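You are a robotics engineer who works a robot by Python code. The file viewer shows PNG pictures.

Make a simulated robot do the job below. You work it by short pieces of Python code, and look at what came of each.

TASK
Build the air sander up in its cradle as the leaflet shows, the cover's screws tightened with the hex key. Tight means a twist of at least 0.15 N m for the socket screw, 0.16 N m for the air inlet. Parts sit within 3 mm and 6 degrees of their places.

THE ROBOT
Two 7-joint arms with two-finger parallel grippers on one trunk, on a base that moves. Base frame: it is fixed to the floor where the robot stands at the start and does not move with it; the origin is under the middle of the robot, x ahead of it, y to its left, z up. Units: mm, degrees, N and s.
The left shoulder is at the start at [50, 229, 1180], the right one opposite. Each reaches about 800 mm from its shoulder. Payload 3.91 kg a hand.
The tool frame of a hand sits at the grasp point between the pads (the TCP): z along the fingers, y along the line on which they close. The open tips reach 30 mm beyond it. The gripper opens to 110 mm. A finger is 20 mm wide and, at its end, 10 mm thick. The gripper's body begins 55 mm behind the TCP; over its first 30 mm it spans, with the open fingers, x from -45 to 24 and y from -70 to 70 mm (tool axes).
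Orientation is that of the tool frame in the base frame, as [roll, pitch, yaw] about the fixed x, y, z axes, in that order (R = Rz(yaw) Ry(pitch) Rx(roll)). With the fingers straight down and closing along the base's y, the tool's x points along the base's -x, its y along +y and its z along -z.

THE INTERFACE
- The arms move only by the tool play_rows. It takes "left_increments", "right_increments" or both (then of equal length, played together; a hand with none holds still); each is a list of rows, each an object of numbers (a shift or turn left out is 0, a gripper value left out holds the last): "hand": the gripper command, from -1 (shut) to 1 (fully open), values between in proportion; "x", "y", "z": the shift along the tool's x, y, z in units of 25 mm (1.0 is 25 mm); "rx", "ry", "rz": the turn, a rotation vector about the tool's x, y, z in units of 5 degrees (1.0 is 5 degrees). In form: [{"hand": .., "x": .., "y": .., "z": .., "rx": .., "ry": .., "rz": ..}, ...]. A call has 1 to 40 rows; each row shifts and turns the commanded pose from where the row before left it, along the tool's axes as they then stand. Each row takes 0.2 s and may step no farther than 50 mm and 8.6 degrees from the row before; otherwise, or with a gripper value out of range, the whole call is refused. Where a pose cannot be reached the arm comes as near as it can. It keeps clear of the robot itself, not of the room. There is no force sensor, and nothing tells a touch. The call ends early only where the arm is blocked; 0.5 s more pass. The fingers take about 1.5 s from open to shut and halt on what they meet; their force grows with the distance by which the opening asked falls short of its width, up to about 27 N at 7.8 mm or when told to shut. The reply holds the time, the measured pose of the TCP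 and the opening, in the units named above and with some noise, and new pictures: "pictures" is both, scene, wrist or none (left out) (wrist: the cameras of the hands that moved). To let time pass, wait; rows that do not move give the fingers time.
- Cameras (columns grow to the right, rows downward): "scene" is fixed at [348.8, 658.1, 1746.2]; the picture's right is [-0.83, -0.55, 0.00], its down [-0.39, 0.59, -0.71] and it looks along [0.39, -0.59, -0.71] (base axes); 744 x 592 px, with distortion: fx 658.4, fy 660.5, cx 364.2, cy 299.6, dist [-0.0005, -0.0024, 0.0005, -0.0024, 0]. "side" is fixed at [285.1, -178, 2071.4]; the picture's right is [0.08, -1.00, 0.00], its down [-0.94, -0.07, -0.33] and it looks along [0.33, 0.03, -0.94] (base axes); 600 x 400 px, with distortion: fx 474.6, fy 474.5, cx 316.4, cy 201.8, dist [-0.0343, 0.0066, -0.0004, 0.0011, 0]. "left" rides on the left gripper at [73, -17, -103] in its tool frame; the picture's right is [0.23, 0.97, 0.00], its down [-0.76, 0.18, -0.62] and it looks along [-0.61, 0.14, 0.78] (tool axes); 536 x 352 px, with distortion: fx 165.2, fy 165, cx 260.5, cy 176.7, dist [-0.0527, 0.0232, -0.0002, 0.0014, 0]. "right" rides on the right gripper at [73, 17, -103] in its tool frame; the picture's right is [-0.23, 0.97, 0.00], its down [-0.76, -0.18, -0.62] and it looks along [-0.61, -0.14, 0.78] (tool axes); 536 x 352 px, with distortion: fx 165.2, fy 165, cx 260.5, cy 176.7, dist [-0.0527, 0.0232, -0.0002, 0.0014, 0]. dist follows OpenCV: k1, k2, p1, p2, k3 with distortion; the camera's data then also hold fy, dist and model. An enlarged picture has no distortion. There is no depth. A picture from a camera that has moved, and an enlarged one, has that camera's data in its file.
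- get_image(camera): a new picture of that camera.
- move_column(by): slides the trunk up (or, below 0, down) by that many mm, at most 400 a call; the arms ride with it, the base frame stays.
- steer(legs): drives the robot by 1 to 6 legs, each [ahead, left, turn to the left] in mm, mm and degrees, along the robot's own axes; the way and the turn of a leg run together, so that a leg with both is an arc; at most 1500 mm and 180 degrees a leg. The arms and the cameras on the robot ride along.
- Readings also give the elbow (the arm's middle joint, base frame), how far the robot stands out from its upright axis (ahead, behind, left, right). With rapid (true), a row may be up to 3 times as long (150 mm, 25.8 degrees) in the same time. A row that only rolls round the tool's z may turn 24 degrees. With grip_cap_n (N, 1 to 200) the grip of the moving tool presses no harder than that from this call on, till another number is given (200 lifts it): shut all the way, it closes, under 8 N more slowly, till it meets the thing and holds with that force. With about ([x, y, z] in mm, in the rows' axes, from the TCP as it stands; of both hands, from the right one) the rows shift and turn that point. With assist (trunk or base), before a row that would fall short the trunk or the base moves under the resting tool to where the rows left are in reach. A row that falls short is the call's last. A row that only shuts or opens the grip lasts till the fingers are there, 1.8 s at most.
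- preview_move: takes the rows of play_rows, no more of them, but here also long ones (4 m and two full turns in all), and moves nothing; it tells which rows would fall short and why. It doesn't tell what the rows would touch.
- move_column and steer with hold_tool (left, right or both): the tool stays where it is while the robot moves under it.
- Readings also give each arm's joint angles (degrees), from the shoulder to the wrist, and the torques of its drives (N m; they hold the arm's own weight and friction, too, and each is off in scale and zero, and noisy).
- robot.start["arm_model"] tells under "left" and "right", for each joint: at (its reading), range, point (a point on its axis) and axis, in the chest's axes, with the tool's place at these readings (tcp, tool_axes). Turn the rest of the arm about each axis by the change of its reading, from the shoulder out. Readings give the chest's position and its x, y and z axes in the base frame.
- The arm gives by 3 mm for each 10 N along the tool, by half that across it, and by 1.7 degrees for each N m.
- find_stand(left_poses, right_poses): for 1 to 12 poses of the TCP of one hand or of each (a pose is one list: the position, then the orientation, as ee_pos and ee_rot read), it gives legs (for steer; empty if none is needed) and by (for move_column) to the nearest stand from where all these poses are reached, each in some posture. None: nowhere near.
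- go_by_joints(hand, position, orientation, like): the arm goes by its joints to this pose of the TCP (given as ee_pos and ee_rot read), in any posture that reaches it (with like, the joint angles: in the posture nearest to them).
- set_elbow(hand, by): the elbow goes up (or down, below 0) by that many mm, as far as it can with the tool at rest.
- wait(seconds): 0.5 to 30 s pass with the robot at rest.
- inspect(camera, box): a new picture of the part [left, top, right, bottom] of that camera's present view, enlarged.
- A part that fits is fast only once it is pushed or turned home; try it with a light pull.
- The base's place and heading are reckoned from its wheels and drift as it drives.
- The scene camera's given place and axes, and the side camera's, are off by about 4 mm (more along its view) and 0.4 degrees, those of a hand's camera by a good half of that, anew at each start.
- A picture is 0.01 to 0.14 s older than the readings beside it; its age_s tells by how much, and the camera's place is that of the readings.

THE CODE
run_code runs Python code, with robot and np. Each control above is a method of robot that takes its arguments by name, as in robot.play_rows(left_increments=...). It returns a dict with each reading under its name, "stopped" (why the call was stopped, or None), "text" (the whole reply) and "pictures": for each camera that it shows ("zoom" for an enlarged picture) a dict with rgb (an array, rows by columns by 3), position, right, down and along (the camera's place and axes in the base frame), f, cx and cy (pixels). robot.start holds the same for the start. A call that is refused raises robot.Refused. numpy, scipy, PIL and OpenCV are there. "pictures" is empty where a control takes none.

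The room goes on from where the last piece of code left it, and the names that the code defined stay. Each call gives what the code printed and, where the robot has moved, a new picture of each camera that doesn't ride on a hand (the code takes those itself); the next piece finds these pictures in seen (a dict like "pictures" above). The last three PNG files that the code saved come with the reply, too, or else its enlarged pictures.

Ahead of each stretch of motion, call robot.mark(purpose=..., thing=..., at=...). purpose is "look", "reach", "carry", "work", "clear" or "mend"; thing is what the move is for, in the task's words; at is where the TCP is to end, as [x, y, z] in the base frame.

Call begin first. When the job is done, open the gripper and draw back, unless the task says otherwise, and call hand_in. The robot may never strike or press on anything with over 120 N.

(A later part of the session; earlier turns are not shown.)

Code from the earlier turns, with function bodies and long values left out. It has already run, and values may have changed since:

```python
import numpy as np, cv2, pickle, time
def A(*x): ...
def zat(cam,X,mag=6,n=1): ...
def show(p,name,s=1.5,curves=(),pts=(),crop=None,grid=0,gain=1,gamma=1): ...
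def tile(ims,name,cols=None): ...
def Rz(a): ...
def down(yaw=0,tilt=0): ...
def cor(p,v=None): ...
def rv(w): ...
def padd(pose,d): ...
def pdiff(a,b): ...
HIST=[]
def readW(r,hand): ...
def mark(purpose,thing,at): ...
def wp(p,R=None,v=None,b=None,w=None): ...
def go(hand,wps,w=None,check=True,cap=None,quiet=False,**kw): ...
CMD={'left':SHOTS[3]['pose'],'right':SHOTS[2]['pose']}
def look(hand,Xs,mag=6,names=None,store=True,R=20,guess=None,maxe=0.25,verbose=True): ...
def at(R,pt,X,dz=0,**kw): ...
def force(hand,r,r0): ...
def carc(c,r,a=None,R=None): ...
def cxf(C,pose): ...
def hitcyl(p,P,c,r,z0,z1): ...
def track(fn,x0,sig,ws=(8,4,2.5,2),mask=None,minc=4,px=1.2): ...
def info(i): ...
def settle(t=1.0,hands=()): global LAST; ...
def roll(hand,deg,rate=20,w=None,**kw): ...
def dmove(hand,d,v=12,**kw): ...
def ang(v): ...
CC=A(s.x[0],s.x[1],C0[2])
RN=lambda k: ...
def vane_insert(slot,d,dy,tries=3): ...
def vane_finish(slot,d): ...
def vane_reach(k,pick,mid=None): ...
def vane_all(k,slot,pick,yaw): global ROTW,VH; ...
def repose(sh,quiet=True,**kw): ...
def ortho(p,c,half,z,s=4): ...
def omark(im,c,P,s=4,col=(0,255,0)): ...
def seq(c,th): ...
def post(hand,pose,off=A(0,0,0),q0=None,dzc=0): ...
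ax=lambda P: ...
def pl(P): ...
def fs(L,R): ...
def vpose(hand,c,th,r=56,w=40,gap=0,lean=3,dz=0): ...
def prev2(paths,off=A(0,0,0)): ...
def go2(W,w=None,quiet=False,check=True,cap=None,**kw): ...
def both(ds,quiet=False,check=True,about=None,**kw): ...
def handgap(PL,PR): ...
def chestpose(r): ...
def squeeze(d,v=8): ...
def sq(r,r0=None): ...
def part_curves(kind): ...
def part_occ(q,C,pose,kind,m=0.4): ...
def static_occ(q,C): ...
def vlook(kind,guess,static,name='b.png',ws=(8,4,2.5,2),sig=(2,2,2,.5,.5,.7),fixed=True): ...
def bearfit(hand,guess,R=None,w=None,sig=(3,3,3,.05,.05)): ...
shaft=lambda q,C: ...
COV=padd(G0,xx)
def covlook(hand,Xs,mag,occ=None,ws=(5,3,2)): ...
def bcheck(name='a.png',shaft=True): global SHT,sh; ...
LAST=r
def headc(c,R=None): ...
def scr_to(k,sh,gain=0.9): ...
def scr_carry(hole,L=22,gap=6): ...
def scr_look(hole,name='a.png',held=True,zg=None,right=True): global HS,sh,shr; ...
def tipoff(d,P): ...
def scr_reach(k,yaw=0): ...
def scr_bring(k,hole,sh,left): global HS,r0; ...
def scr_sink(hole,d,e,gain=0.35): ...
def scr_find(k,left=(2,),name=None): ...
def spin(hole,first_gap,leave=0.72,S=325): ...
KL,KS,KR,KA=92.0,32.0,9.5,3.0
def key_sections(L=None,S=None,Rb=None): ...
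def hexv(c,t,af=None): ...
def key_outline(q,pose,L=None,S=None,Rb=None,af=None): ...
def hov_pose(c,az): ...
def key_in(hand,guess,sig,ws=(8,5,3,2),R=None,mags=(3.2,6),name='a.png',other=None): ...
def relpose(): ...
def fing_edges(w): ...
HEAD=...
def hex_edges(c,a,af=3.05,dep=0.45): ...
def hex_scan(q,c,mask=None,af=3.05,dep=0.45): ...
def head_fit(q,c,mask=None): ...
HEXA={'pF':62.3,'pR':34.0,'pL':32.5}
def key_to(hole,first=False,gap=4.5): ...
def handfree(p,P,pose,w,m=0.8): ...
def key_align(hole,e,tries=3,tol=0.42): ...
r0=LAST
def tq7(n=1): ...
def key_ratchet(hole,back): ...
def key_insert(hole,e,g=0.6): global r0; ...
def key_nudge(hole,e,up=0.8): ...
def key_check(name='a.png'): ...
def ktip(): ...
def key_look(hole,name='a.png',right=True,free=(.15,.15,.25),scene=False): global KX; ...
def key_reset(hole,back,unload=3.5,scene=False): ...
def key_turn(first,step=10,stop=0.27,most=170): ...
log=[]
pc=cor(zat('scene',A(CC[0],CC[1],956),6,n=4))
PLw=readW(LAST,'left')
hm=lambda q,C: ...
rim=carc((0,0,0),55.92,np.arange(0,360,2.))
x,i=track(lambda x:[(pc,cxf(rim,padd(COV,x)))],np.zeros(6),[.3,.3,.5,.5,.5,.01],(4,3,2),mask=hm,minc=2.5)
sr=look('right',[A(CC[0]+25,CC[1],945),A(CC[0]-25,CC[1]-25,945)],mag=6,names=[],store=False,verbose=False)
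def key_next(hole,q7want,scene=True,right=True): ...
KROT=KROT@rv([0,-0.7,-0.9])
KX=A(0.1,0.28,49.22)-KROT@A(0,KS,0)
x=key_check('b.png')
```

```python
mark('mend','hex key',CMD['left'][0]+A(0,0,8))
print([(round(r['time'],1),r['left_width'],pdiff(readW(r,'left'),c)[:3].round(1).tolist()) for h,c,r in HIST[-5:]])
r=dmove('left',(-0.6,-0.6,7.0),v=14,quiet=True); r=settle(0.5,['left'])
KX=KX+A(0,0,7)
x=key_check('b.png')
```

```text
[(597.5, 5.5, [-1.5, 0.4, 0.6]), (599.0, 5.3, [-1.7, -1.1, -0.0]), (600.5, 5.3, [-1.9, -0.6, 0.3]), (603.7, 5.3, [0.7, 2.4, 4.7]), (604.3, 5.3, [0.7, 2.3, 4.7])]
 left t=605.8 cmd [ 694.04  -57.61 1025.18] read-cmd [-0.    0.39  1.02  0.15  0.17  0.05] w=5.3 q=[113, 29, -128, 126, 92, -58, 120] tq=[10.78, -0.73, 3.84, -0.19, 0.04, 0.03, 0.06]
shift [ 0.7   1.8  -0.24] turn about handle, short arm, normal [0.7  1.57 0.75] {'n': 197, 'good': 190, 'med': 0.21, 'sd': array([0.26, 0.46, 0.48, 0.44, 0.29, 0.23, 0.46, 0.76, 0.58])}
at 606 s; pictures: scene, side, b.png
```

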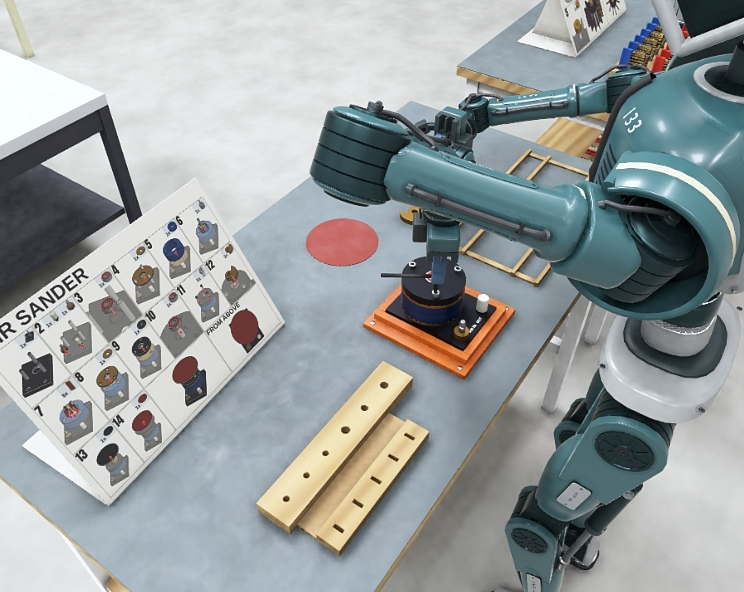

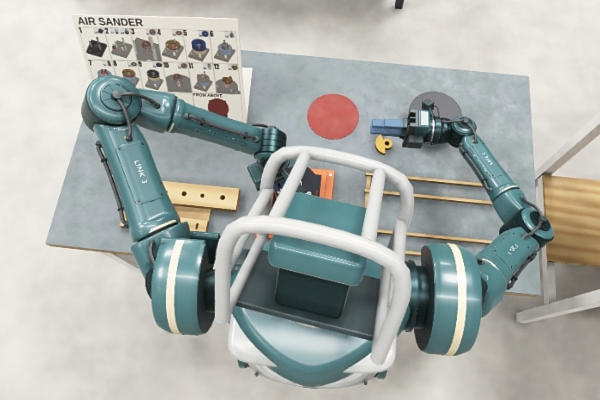

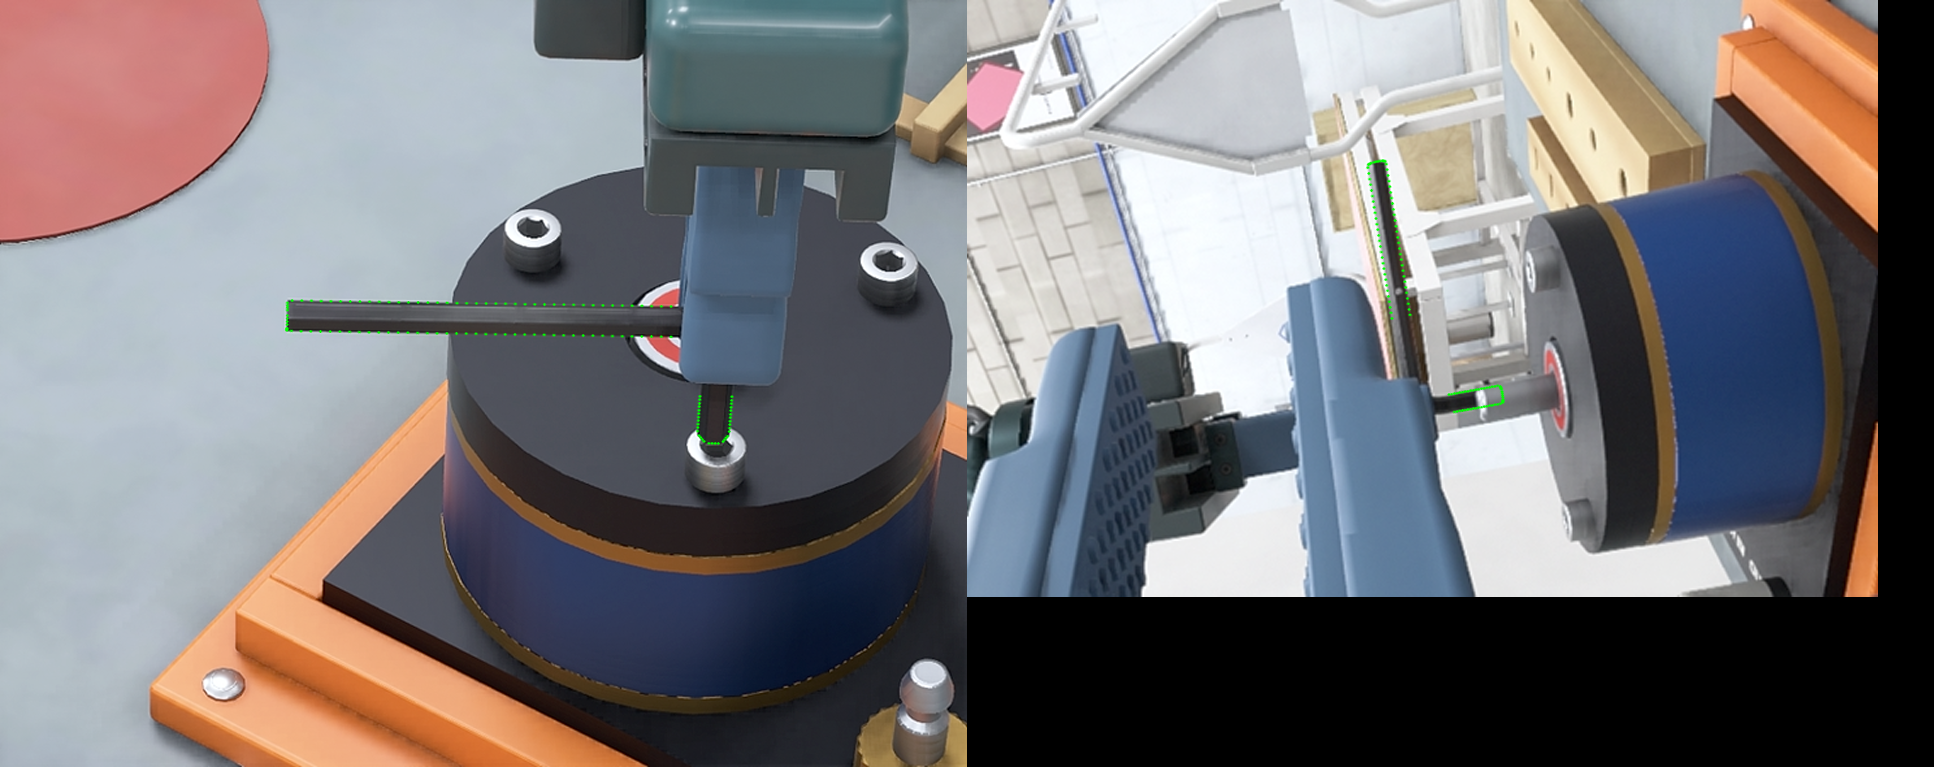

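```python
t0=ktip(); KROT=KROT@rv([0.3,1.5,0.75]); KX=A(-0.5,0,57.5)-KROT@A(0,KS,0)
e,sl=key_look('pL',free=(.8,.5,1.5),scene=True,right=False)
e,sl=key_look('pL',free=(.8,.5,1.5),scene=True,right=False); print(KX)
q=sl['q'][0]; c,i=head_fit(q,HEAD['pL'],mask=lambda q,C:handfree(q,C,sl['pose'],5.3,0))
```

```text
tip - socket [0.45 1.12 4.15] yaw err -1.3 tip in tool [-0.95  0.2  56.48] [(35, 53), (37, 74)] 179 160 [0.19 0.19 0.59] seen-cmd [0.23 1.11 0.41] tq7 0.06
 tip - socket [0.45 1.15 4.22] yaw err -1.3 tip in tool [-0.96  0.23 56.37] [(33, 55), (36, 75)] 181 165 [0.19 0.19 0.59] seen-cmd [0.24 1.12 0.37] tq7 0.06
[-1.36 -0.44 24.38]
at 606 s; pictures: a.png
```

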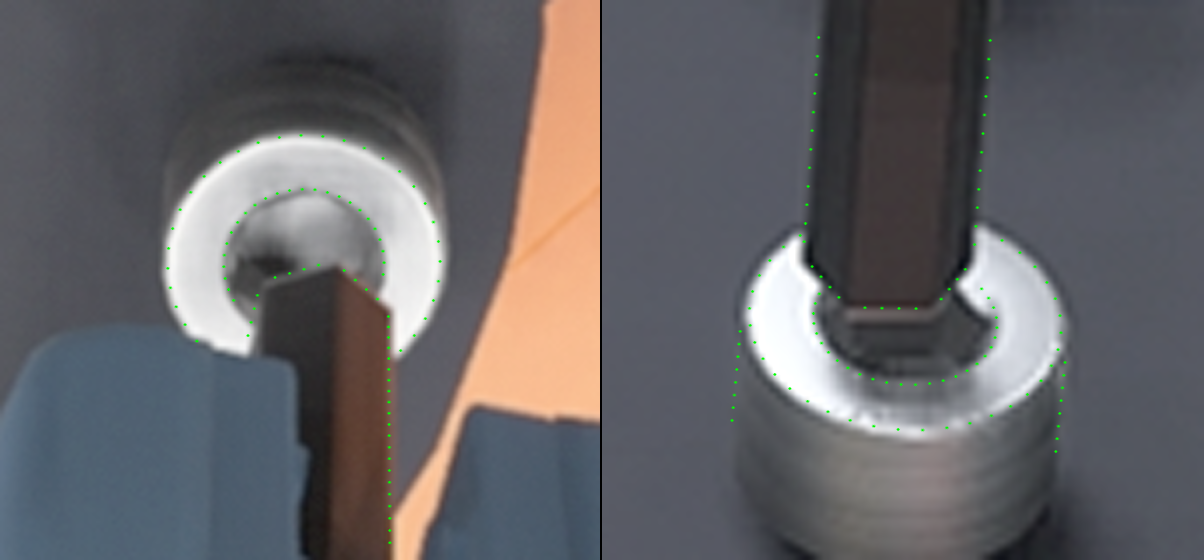

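```python
_kl=key_look
def key_look_L(hole,**k): return _kl(hole,**{**dict(scene=True,right=False),**k})
key_look=key_look_L
mark('carry','hex key',CMD['left'][0]-A(0,0,8))
p,R=CMD['left']; go('left',[wp(p+A(-e[0]*.6,-e[1]*.6,-(e[2]-2.4)),Rz(1.2)@R)],v=6,wmax=5,quiet=True); settle(0.5)
e,sl=key_look('pL')
if np.linalg.norm(e[:2])<1.0: e,ok=key_insert('pL',e,g=0.55); print(ok)
```

```text
tip - socket [-0.24  0.12  1.47] yaw err -0.2 tip in tool [-1.03  0.27 56.22] [(33, 44), (35, 70)] 162 157 [0.09 0.09 0.25] seen-cmd [-0.25  0.7  -0.72] tq7 0.05
F [-2.02 -0.96  0.2 ]
 tip - socket [ 0.24 -0.16 -1.1 ] yaw err -0.2 tip in tool [-0.98  0.26 56.22] [(20, 43), (20, 71)] 139 132 [0.11 0.13 0.36] seen-cmd [0.25 0.52 0.18] tq7 0.04
False
at 609 s; pictures: scene, side, a.png
```

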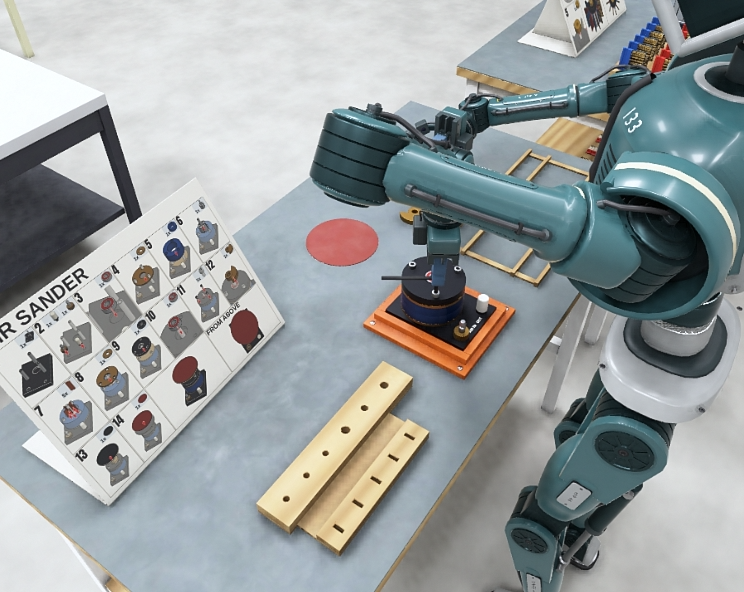

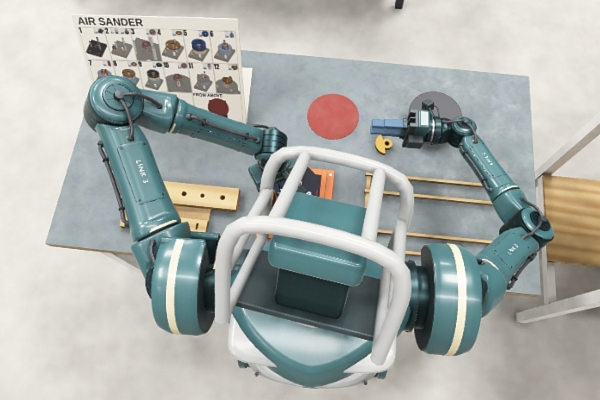

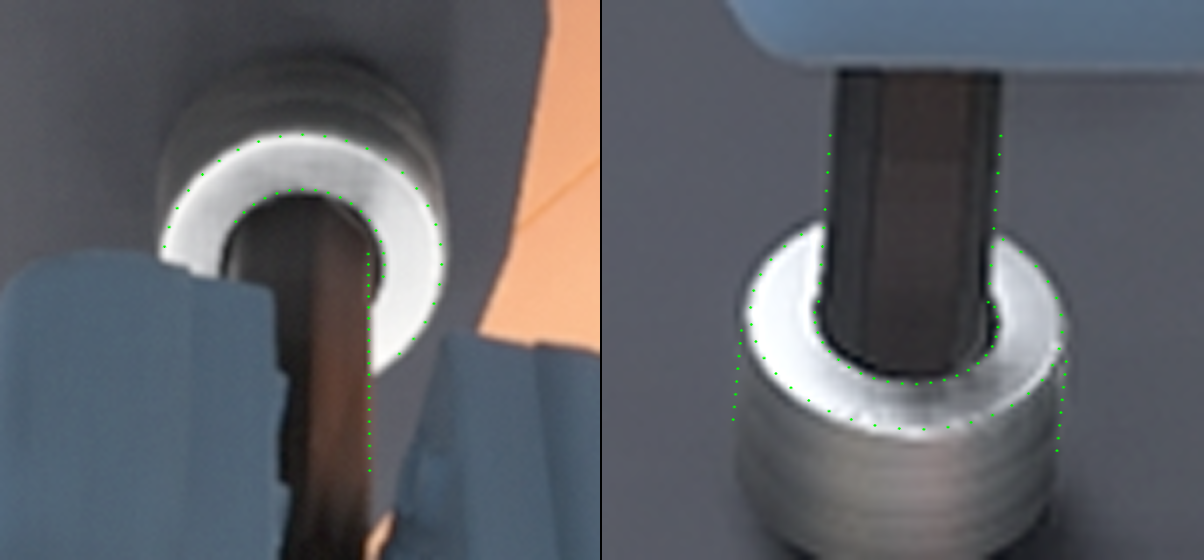

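```python
import inspect, glob
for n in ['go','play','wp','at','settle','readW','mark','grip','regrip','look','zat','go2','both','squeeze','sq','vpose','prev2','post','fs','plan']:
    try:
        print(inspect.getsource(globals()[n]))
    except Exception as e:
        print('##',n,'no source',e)
e,sl=key_look('pL')
print(force('left',LAST,r0), CMD['left'][0], LAST['left_joint angles'])
```

```text
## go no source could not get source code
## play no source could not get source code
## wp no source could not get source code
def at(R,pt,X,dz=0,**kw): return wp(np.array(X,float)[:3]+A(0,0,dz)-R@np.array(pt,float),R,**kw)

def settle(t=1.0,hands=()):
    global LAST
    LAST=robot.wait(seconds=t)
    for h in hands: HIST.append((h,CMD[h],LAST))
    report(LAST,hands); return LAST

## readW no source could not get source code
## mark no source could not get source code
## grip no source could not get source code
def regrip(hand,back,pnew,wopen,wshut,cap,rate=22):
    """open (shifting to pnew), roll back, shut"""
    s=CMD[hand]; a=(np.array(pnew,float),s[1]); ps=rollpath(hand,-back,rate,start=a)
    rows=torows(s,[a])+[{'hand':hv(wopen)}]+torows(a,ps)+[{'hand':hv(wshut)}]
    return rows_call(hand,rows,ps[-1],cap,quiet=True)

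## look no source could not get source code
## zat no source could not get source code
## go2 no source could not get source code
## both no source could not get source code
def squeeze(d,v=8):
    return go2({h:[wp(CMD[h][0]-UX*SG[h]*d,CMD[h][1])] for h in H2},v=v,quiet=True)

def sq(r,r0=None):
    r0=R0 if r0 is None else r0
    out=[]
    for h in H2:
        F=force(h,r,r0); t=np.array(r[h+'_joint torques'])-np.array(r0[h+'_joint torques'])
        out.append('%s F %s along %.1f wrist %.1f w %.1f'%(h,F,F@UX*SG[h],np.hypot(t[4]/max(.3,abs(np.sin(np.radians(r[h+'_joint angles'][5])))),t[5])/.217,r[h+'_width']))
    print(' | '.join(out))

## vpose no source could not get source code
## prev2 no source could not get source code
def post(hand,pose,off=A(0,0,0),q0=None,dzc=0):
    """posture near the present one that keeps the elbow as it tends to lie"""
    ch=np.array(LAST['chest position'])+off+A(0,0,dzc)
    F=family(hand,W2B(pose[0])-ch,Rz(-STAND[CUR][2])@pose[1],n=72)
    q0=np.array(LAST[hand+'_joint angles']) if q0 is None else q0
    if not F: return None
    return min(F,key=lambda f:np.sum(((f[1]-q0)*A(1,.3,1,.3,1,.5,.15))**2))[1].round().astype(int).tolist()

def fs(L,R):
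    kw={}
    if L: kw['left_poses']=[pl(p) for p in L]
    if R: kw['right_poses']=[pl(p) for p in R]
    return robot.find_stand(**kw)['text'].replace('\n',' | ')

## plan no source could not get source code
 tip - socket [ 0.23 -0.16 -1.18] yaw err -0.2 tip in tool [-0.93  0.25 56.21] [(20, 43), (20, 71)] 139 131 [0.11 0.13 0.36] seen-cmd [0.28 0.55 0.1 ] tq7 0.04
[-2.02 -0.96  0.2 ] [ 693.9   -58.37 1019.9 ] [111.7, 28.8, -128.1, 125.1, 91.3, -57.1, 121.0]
at 609 s; pictures: a.png
```

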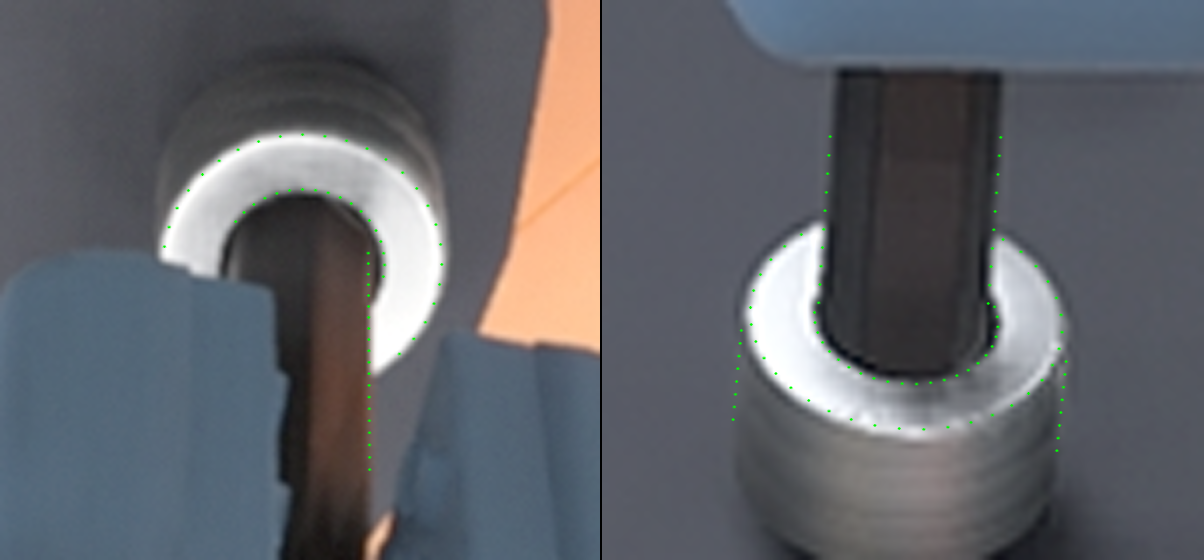

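```python
mark('work','socket screw',CMD['left'][0]-A(0,0,5))
r=dmove('left',(0,0,-4.6),v=6,quiet=True); print('F',force('left',r,r0))
e,sl=key_look('pL')
print(key_check('b.png'))
print(KX,KROT)
```

```text
F [-1.32  1.81  7.91]
 tip - socket [ 0.06 -0.23 -3.91] yaw err -0.2 tip in tool [-0.94  0.29 56.21] [(18, 30), (15, 71)] 119 110 [0.12 0.14 0.38] seen-cmd [-0.09  0.22  1.96] tq7 0.1
shift [-0.47  0.31 -0.28] turn about handle, short arm, normal [ 0.02 -0.11  0.18] {'n': 199, 'good': 187, 'med': 0.14, 'sd': array([0.26, 0.45, 0.48, 0.47, 0.22, 0.17, 0.43, 0.76, 0.55])}
[-0.47  0.31 -0.28  0.02 -0.11  0.18  0.16 -0.02 -0.15]
[-1.34 -0.38 24.22] [[-1.    0.01  0.01]
 [ 0.01  0.02  1.  ]
 [ 0.01  1.   -0.02]]
at 610 s; pictures: scene, side, a.png, b.png
```

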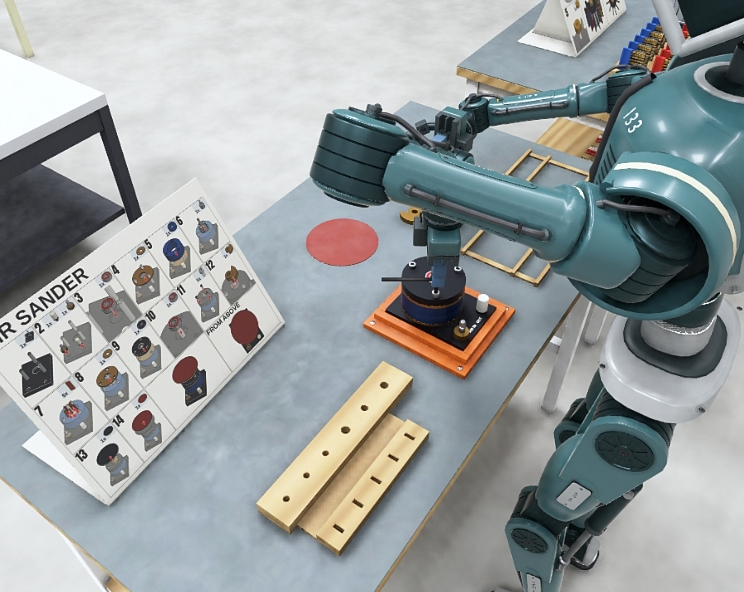

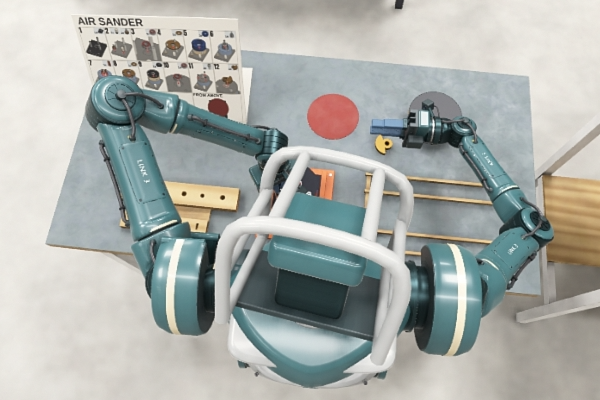

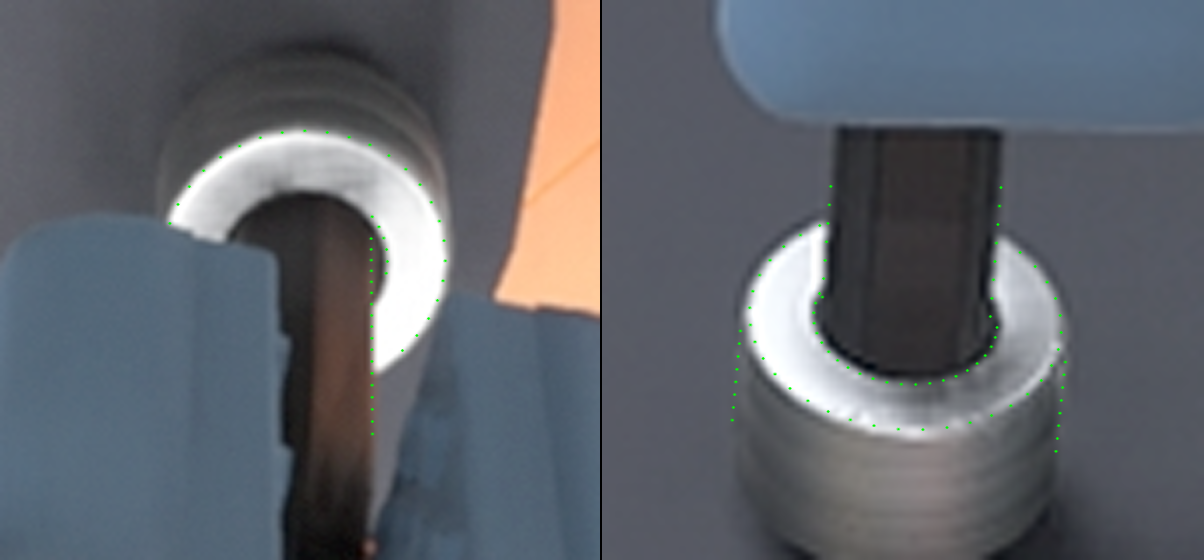

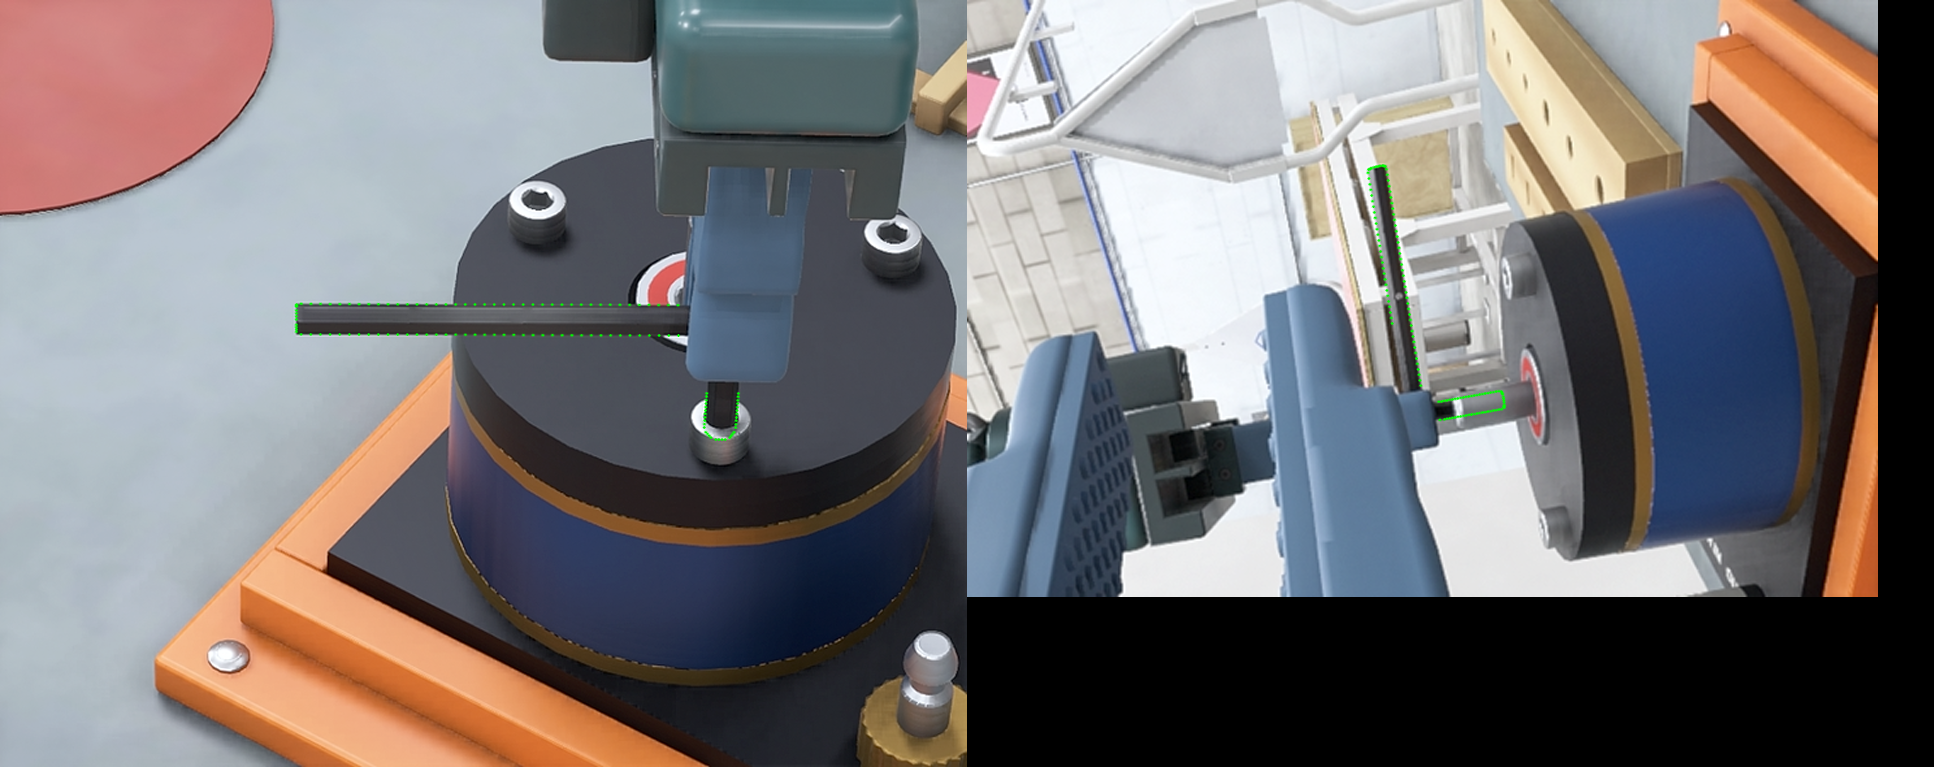

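```python
import re
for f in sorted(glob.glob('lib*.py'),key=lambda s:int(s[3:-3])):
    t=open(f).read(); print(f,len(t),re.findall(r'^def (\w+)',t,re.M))
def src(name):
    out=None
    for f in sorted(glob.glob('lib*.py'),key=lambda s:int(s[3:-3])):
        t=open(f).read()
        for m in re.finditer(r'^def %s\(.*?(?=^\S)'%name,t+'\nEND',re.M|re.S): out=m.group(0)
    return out
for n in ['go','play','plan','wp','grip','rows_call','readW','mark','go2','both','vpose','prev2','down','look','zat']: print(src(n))
```

```text
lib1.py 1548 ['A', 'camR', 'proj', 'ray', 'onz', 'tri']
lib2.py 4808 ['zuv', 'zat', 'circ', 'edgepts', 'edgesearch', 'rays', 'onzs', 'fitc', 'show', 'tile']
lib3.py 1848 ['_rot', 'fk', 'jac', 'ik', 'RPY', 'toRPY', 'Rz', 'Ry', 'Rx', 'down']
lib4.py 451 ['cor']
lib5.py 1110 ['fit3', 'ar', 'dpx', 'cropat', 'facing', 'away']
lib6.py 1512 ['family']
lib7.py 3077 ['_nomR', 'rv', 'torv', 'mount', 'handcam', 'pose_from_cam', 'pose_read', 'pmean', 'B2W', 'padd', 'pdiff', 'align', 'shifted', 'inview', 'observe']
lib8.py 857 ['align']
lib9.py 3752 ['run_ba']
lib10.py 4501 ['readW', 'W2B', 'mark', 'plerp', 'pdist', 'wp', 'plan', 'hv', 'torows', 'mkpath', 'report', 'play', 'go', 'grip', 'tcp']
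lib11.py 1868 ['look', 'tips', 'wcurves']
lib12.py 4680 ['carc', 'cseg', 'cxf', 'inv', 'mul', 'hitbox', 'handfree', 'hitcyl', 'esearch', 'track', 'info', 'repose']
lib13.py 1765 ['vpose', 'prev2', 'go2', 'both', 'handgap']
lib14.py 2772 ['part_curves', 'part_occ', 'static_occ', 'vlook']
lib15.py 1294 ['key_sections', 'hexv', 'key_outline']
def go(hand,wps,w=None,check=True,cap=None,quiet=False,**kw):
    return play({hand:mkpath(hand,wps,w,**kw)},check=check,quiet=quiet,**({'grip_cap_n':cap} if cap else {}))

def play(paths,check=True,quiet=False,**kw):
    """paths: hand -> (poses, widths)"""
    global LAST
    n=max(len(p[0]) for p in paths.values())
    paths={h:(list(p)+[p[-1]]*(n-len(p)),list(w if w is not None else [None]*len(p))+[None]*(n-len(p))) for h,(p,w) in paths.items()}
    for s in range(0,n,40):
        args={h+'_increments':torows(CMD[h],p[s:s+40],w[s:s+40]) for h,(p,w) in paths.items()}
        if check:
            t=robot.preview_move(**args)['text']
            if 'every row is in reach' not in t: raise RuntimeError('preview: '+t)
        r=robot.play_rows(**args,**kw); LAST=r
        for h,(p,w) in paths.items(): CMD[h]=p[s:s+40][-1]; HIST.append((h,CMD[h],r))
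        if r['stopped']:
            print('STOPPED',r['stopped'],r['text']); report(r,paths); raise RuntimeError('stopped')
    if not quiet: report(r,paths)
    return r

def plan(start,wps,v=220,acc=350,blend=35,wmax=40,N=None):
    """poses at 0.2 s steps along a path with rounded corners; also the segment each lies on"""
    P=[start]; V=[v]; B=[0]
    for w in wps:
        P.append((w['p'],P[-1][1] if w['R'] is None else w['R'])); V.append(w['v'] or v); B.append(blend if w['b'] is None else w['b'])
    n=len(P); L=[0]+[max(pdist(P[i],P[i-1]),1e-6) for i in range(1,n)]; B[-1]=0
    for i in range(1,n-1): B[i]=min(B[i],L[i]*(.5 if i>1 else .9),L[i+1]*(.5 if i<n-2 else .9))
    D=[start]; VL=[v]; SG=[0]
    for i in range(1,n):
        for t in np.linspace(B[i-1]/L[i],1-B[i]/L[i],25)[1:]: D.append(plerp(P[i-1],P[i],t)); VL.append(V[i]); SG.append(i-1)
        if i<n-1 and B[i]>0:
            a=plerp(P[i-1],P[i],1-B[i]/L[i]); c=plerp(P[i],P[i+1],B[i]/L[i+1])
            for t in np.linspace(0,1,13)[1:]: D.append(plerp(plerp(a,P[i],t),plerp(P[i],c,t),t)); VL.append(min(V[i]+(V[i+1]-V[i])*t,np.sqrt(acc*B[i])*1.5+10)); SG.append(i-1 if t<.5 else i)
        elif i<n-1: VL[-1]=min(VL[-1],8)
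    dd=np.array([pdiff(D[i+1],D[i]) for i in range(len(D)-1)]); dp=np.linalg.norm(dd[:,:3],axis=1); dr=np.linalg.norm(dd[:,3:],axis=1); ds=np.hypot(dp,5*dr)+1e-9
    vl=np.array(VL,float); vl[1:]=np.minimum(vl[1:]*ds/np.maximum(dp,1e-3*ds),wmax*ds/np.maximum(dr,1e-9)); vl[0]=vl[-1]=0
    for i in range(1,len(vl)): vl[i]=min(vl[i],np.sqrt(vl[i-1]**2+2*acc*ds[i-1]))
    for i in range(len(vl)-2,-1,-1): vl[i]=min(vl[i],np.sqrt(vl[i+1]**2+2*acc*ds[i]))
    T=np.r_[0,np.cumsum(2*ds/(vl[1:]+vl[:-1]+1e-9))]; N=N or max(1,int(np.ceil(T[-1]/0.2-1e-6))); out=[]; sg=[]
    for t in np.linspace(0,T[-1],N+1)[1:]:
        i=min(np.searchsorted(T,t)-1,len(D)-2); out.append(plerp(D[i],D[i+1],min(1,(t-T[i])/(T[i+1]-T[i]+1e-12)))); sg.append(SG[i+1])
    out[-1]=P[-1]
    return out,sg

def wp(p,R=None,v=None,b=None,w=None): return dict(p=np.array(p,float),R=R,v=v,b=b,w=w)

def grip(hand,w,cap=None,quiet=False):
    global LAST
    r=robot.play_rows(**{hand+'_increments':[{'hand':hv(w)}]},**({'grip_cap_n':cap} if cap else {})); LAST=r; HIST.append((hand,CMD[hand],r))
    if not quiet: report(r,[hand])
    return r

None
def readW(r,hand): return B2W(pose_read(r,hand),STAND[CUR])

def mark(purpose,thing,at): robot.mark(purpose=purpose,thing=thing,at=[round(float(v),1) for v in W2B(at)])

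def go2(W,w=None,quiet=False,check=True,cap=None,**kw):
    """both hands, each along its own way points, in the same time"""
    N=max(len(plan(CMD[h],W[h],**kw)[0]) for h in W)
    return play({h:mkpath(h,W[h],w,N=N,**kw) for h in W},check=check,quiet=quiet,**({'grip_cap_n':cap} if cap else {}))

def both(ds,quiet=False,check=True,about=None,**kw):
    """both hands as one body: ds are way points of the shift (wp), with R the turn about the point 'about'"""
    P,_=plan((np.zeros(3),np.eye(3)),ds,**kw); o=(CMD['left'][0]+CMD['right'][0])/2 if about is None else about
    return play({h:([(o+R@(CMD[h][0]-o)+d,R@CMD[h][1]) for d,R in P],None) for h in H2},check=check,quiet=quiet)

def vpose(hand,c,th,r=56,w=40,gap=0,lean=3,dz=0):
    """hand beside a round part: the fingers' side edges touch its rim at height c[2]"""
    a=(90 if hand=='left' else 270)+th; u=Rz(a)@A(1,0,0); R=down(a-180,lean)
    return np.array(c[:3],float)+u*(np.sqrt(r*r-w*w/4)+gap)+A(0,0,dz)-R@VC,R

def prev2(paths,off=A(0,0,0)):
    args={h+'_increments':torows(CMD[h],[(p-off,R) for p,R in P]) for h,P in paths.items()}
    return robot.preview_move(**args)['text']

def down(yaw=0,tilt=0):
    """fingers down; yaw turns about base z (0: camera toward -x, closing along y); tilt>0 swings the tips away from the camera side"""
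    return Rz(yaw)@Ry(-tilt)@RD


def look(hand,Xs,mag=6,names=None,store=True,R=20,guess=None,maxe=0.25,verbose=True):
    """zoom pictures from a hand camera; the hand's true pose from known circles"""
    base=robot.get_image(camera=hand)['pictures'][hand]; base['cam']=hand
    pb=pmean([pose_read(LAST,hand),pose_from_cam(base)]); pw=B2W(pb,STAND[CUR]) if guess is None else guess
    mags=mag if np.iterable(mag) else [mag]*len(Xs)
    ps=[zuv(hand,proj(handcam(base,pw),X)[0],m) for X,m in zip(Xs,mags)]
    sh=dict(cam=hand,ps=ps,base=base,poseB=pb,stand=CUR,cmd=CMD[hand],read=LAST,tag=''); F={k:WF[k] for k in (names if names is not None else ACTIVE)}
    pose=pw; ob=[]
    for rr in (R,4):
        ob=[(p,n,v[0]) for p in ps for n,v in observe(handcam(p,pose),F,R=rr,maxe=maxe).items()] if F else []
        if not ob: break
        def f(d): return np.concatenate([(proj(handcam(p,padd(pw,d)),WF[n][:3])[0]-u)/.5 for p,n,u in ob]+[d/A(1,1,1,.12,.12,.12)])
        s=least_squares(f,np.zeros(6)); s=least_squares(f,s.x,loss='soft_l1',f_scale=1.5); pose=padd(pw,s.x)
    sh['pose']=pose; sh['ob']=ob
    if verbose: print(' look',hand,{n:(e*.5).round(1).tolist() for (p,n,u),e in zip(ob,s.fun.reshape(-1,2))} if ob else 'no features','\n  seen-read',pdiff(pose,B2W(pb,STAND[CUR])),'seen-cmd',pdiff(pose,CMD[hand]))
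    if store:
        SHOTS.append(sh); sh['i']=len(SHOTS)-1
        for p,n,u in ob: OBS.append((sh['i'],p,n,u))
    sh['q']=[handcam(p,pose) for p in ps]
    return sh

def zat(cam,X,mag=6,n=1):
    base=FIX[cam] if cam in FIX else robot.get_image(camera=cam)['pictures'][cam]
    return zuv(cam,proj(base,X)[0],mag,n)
at 610 s; pictures: none, as the robot has not moved
```

```python
mark('mend','hex key',CMD['left'][0]-A(0,0,7))
hd=CMD['left'][1]@KROT[:,0]
r=dmove('left',(hd[0]*0.9,hd[1]*0.9,-7.2),v=5,cap=12,quiet=True); print('F',force('left',r,r0),r['left_width'])
print(key_check('b.png'))
```

```text
F [ 0.02  2.72 10.77] 5.6
shift [1.26 1.08 2.72] turn about handle, short arm, normal [-0.17  0.39  1.84] {'n': 190, 'good': 179, 'med': 0.21, 'sd': array([0.28, 0.47, 0.51, 0.55, 0.24, 0.18, 0.45, 0.8 , 0.57])}
[ 1.26  1.08  2.72 -0.17  0.39  1.84 -0.15  0.45  1.79]
at 612 s; pictures: scene, side, b.png
```

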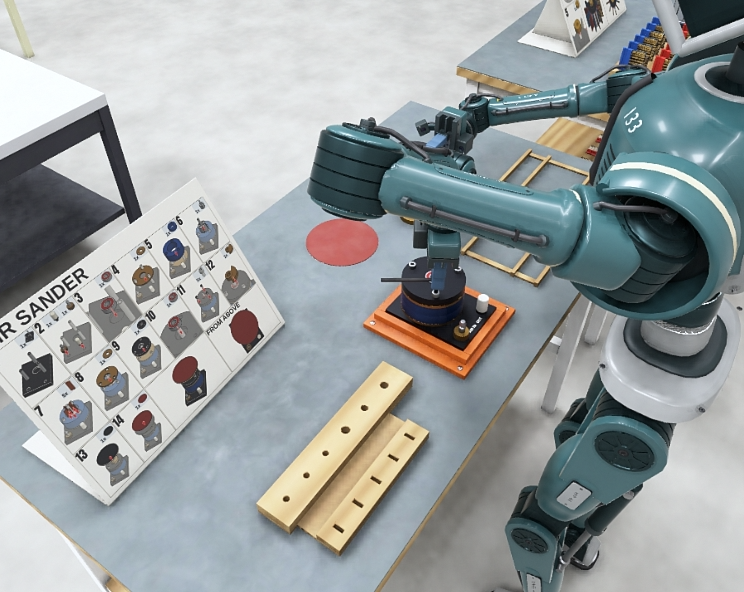

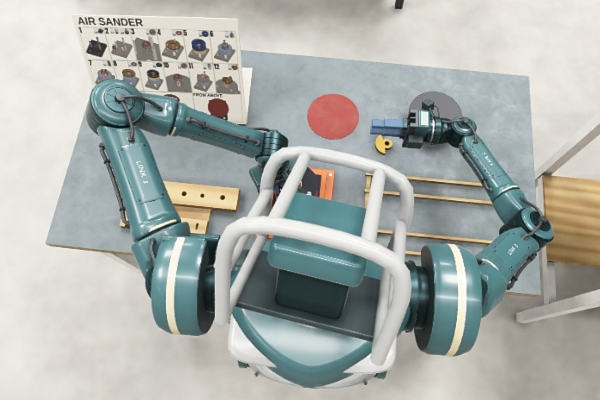

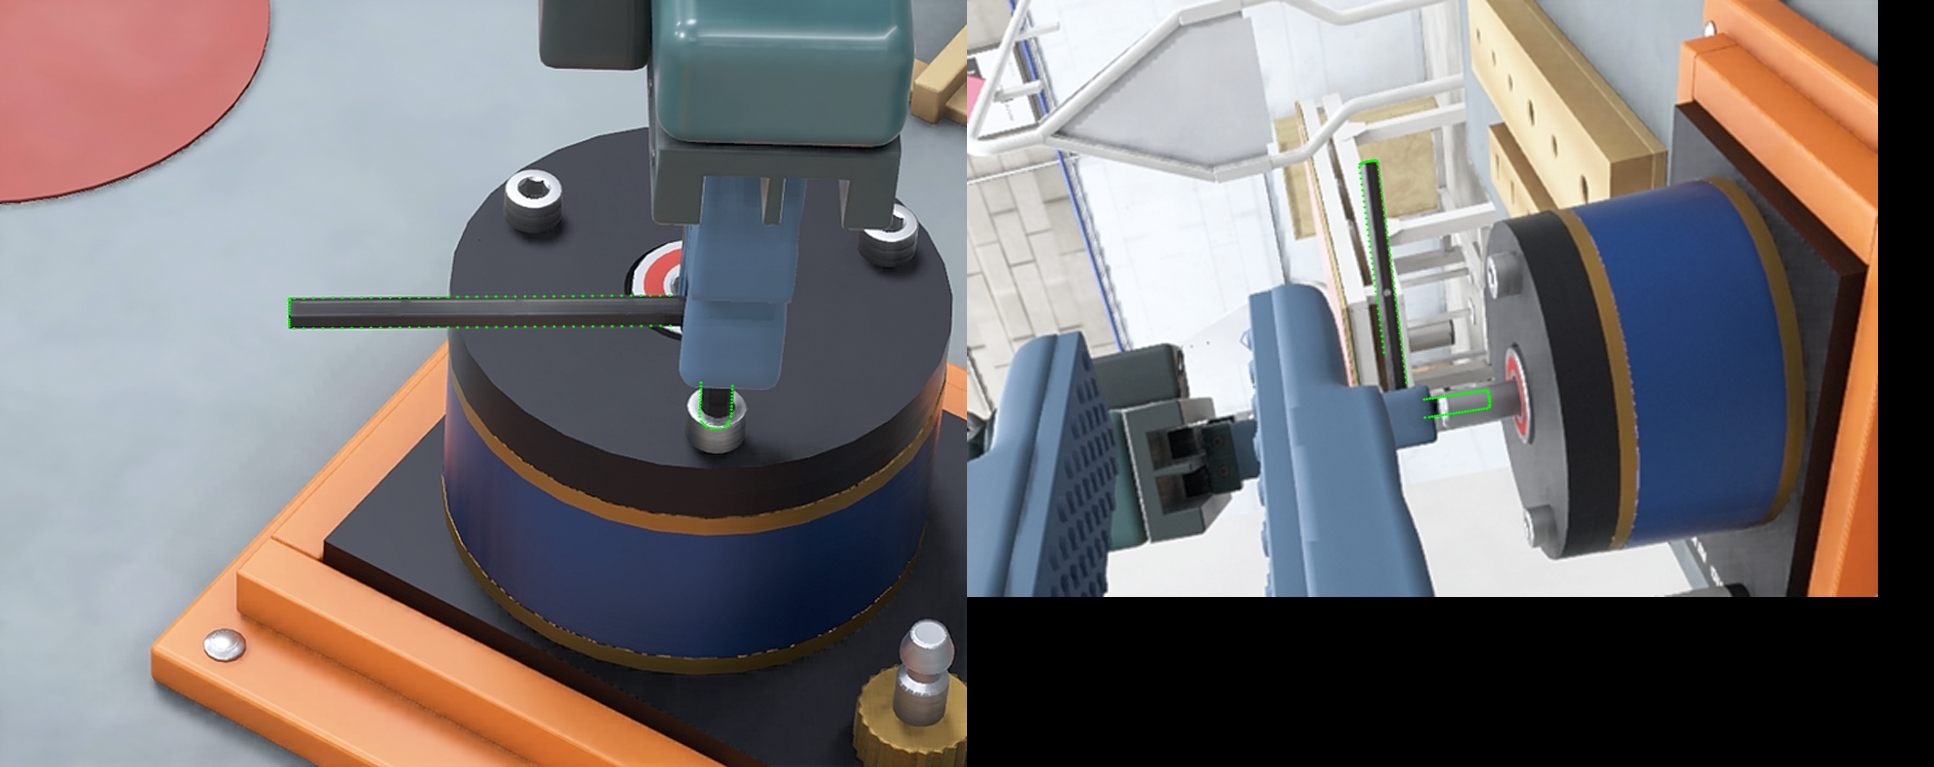

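```python
r=dmove('left',(0,0,2.8),v=5,cap=200,quiet=True); r=settle(0.5); print('F',force('left',r,r0),r['left_width'],tq7())
G=key_in('left',(KX+A(0,0,-5),KROT),[1,.4,3,.5,2,.5],name='a.png')
KX=KX+A(-0.3,0,-5)
e,sl=key_look('pL',name='c.png',free=(1.0,.3,1.5))
x=key_check('b.png')
```

```text
F [0.65 2.1  3.15] 5.4 0.07
 key in left [-1.01 -0.45 20.61] turn [ 0.19  1.46 -0.09] {'n': 51, 'good': 40, 'med': 0.46, 'sd': array([0.75, 0.24, 1.7 , 0.3 , 1.42, 0.49])}
 tip - socket [ 0.14  0.01 -3.58] yaw err -0.0 tip in tool [-1.    0.26 51.22] [(18, 38), (6, 67)] 111 104 [0.21 0.25 0.66] seen-cmd [-0.87  0.01  1.7 ] tq7 0.07
shift [ 0.5   2.07 -0.86] turn about handle, short arm, normal [-0.21  0.54  1.64] {'n': 177, 'good': 165, 'med': 0.14, 'sd': array([0.28, 0.47, 0.51, 0.46, 0.23, 0.18, 0.44, 0.84, 0.58])}
at 613 s; pictures: scene, side, a.png, c.png, b.png
```

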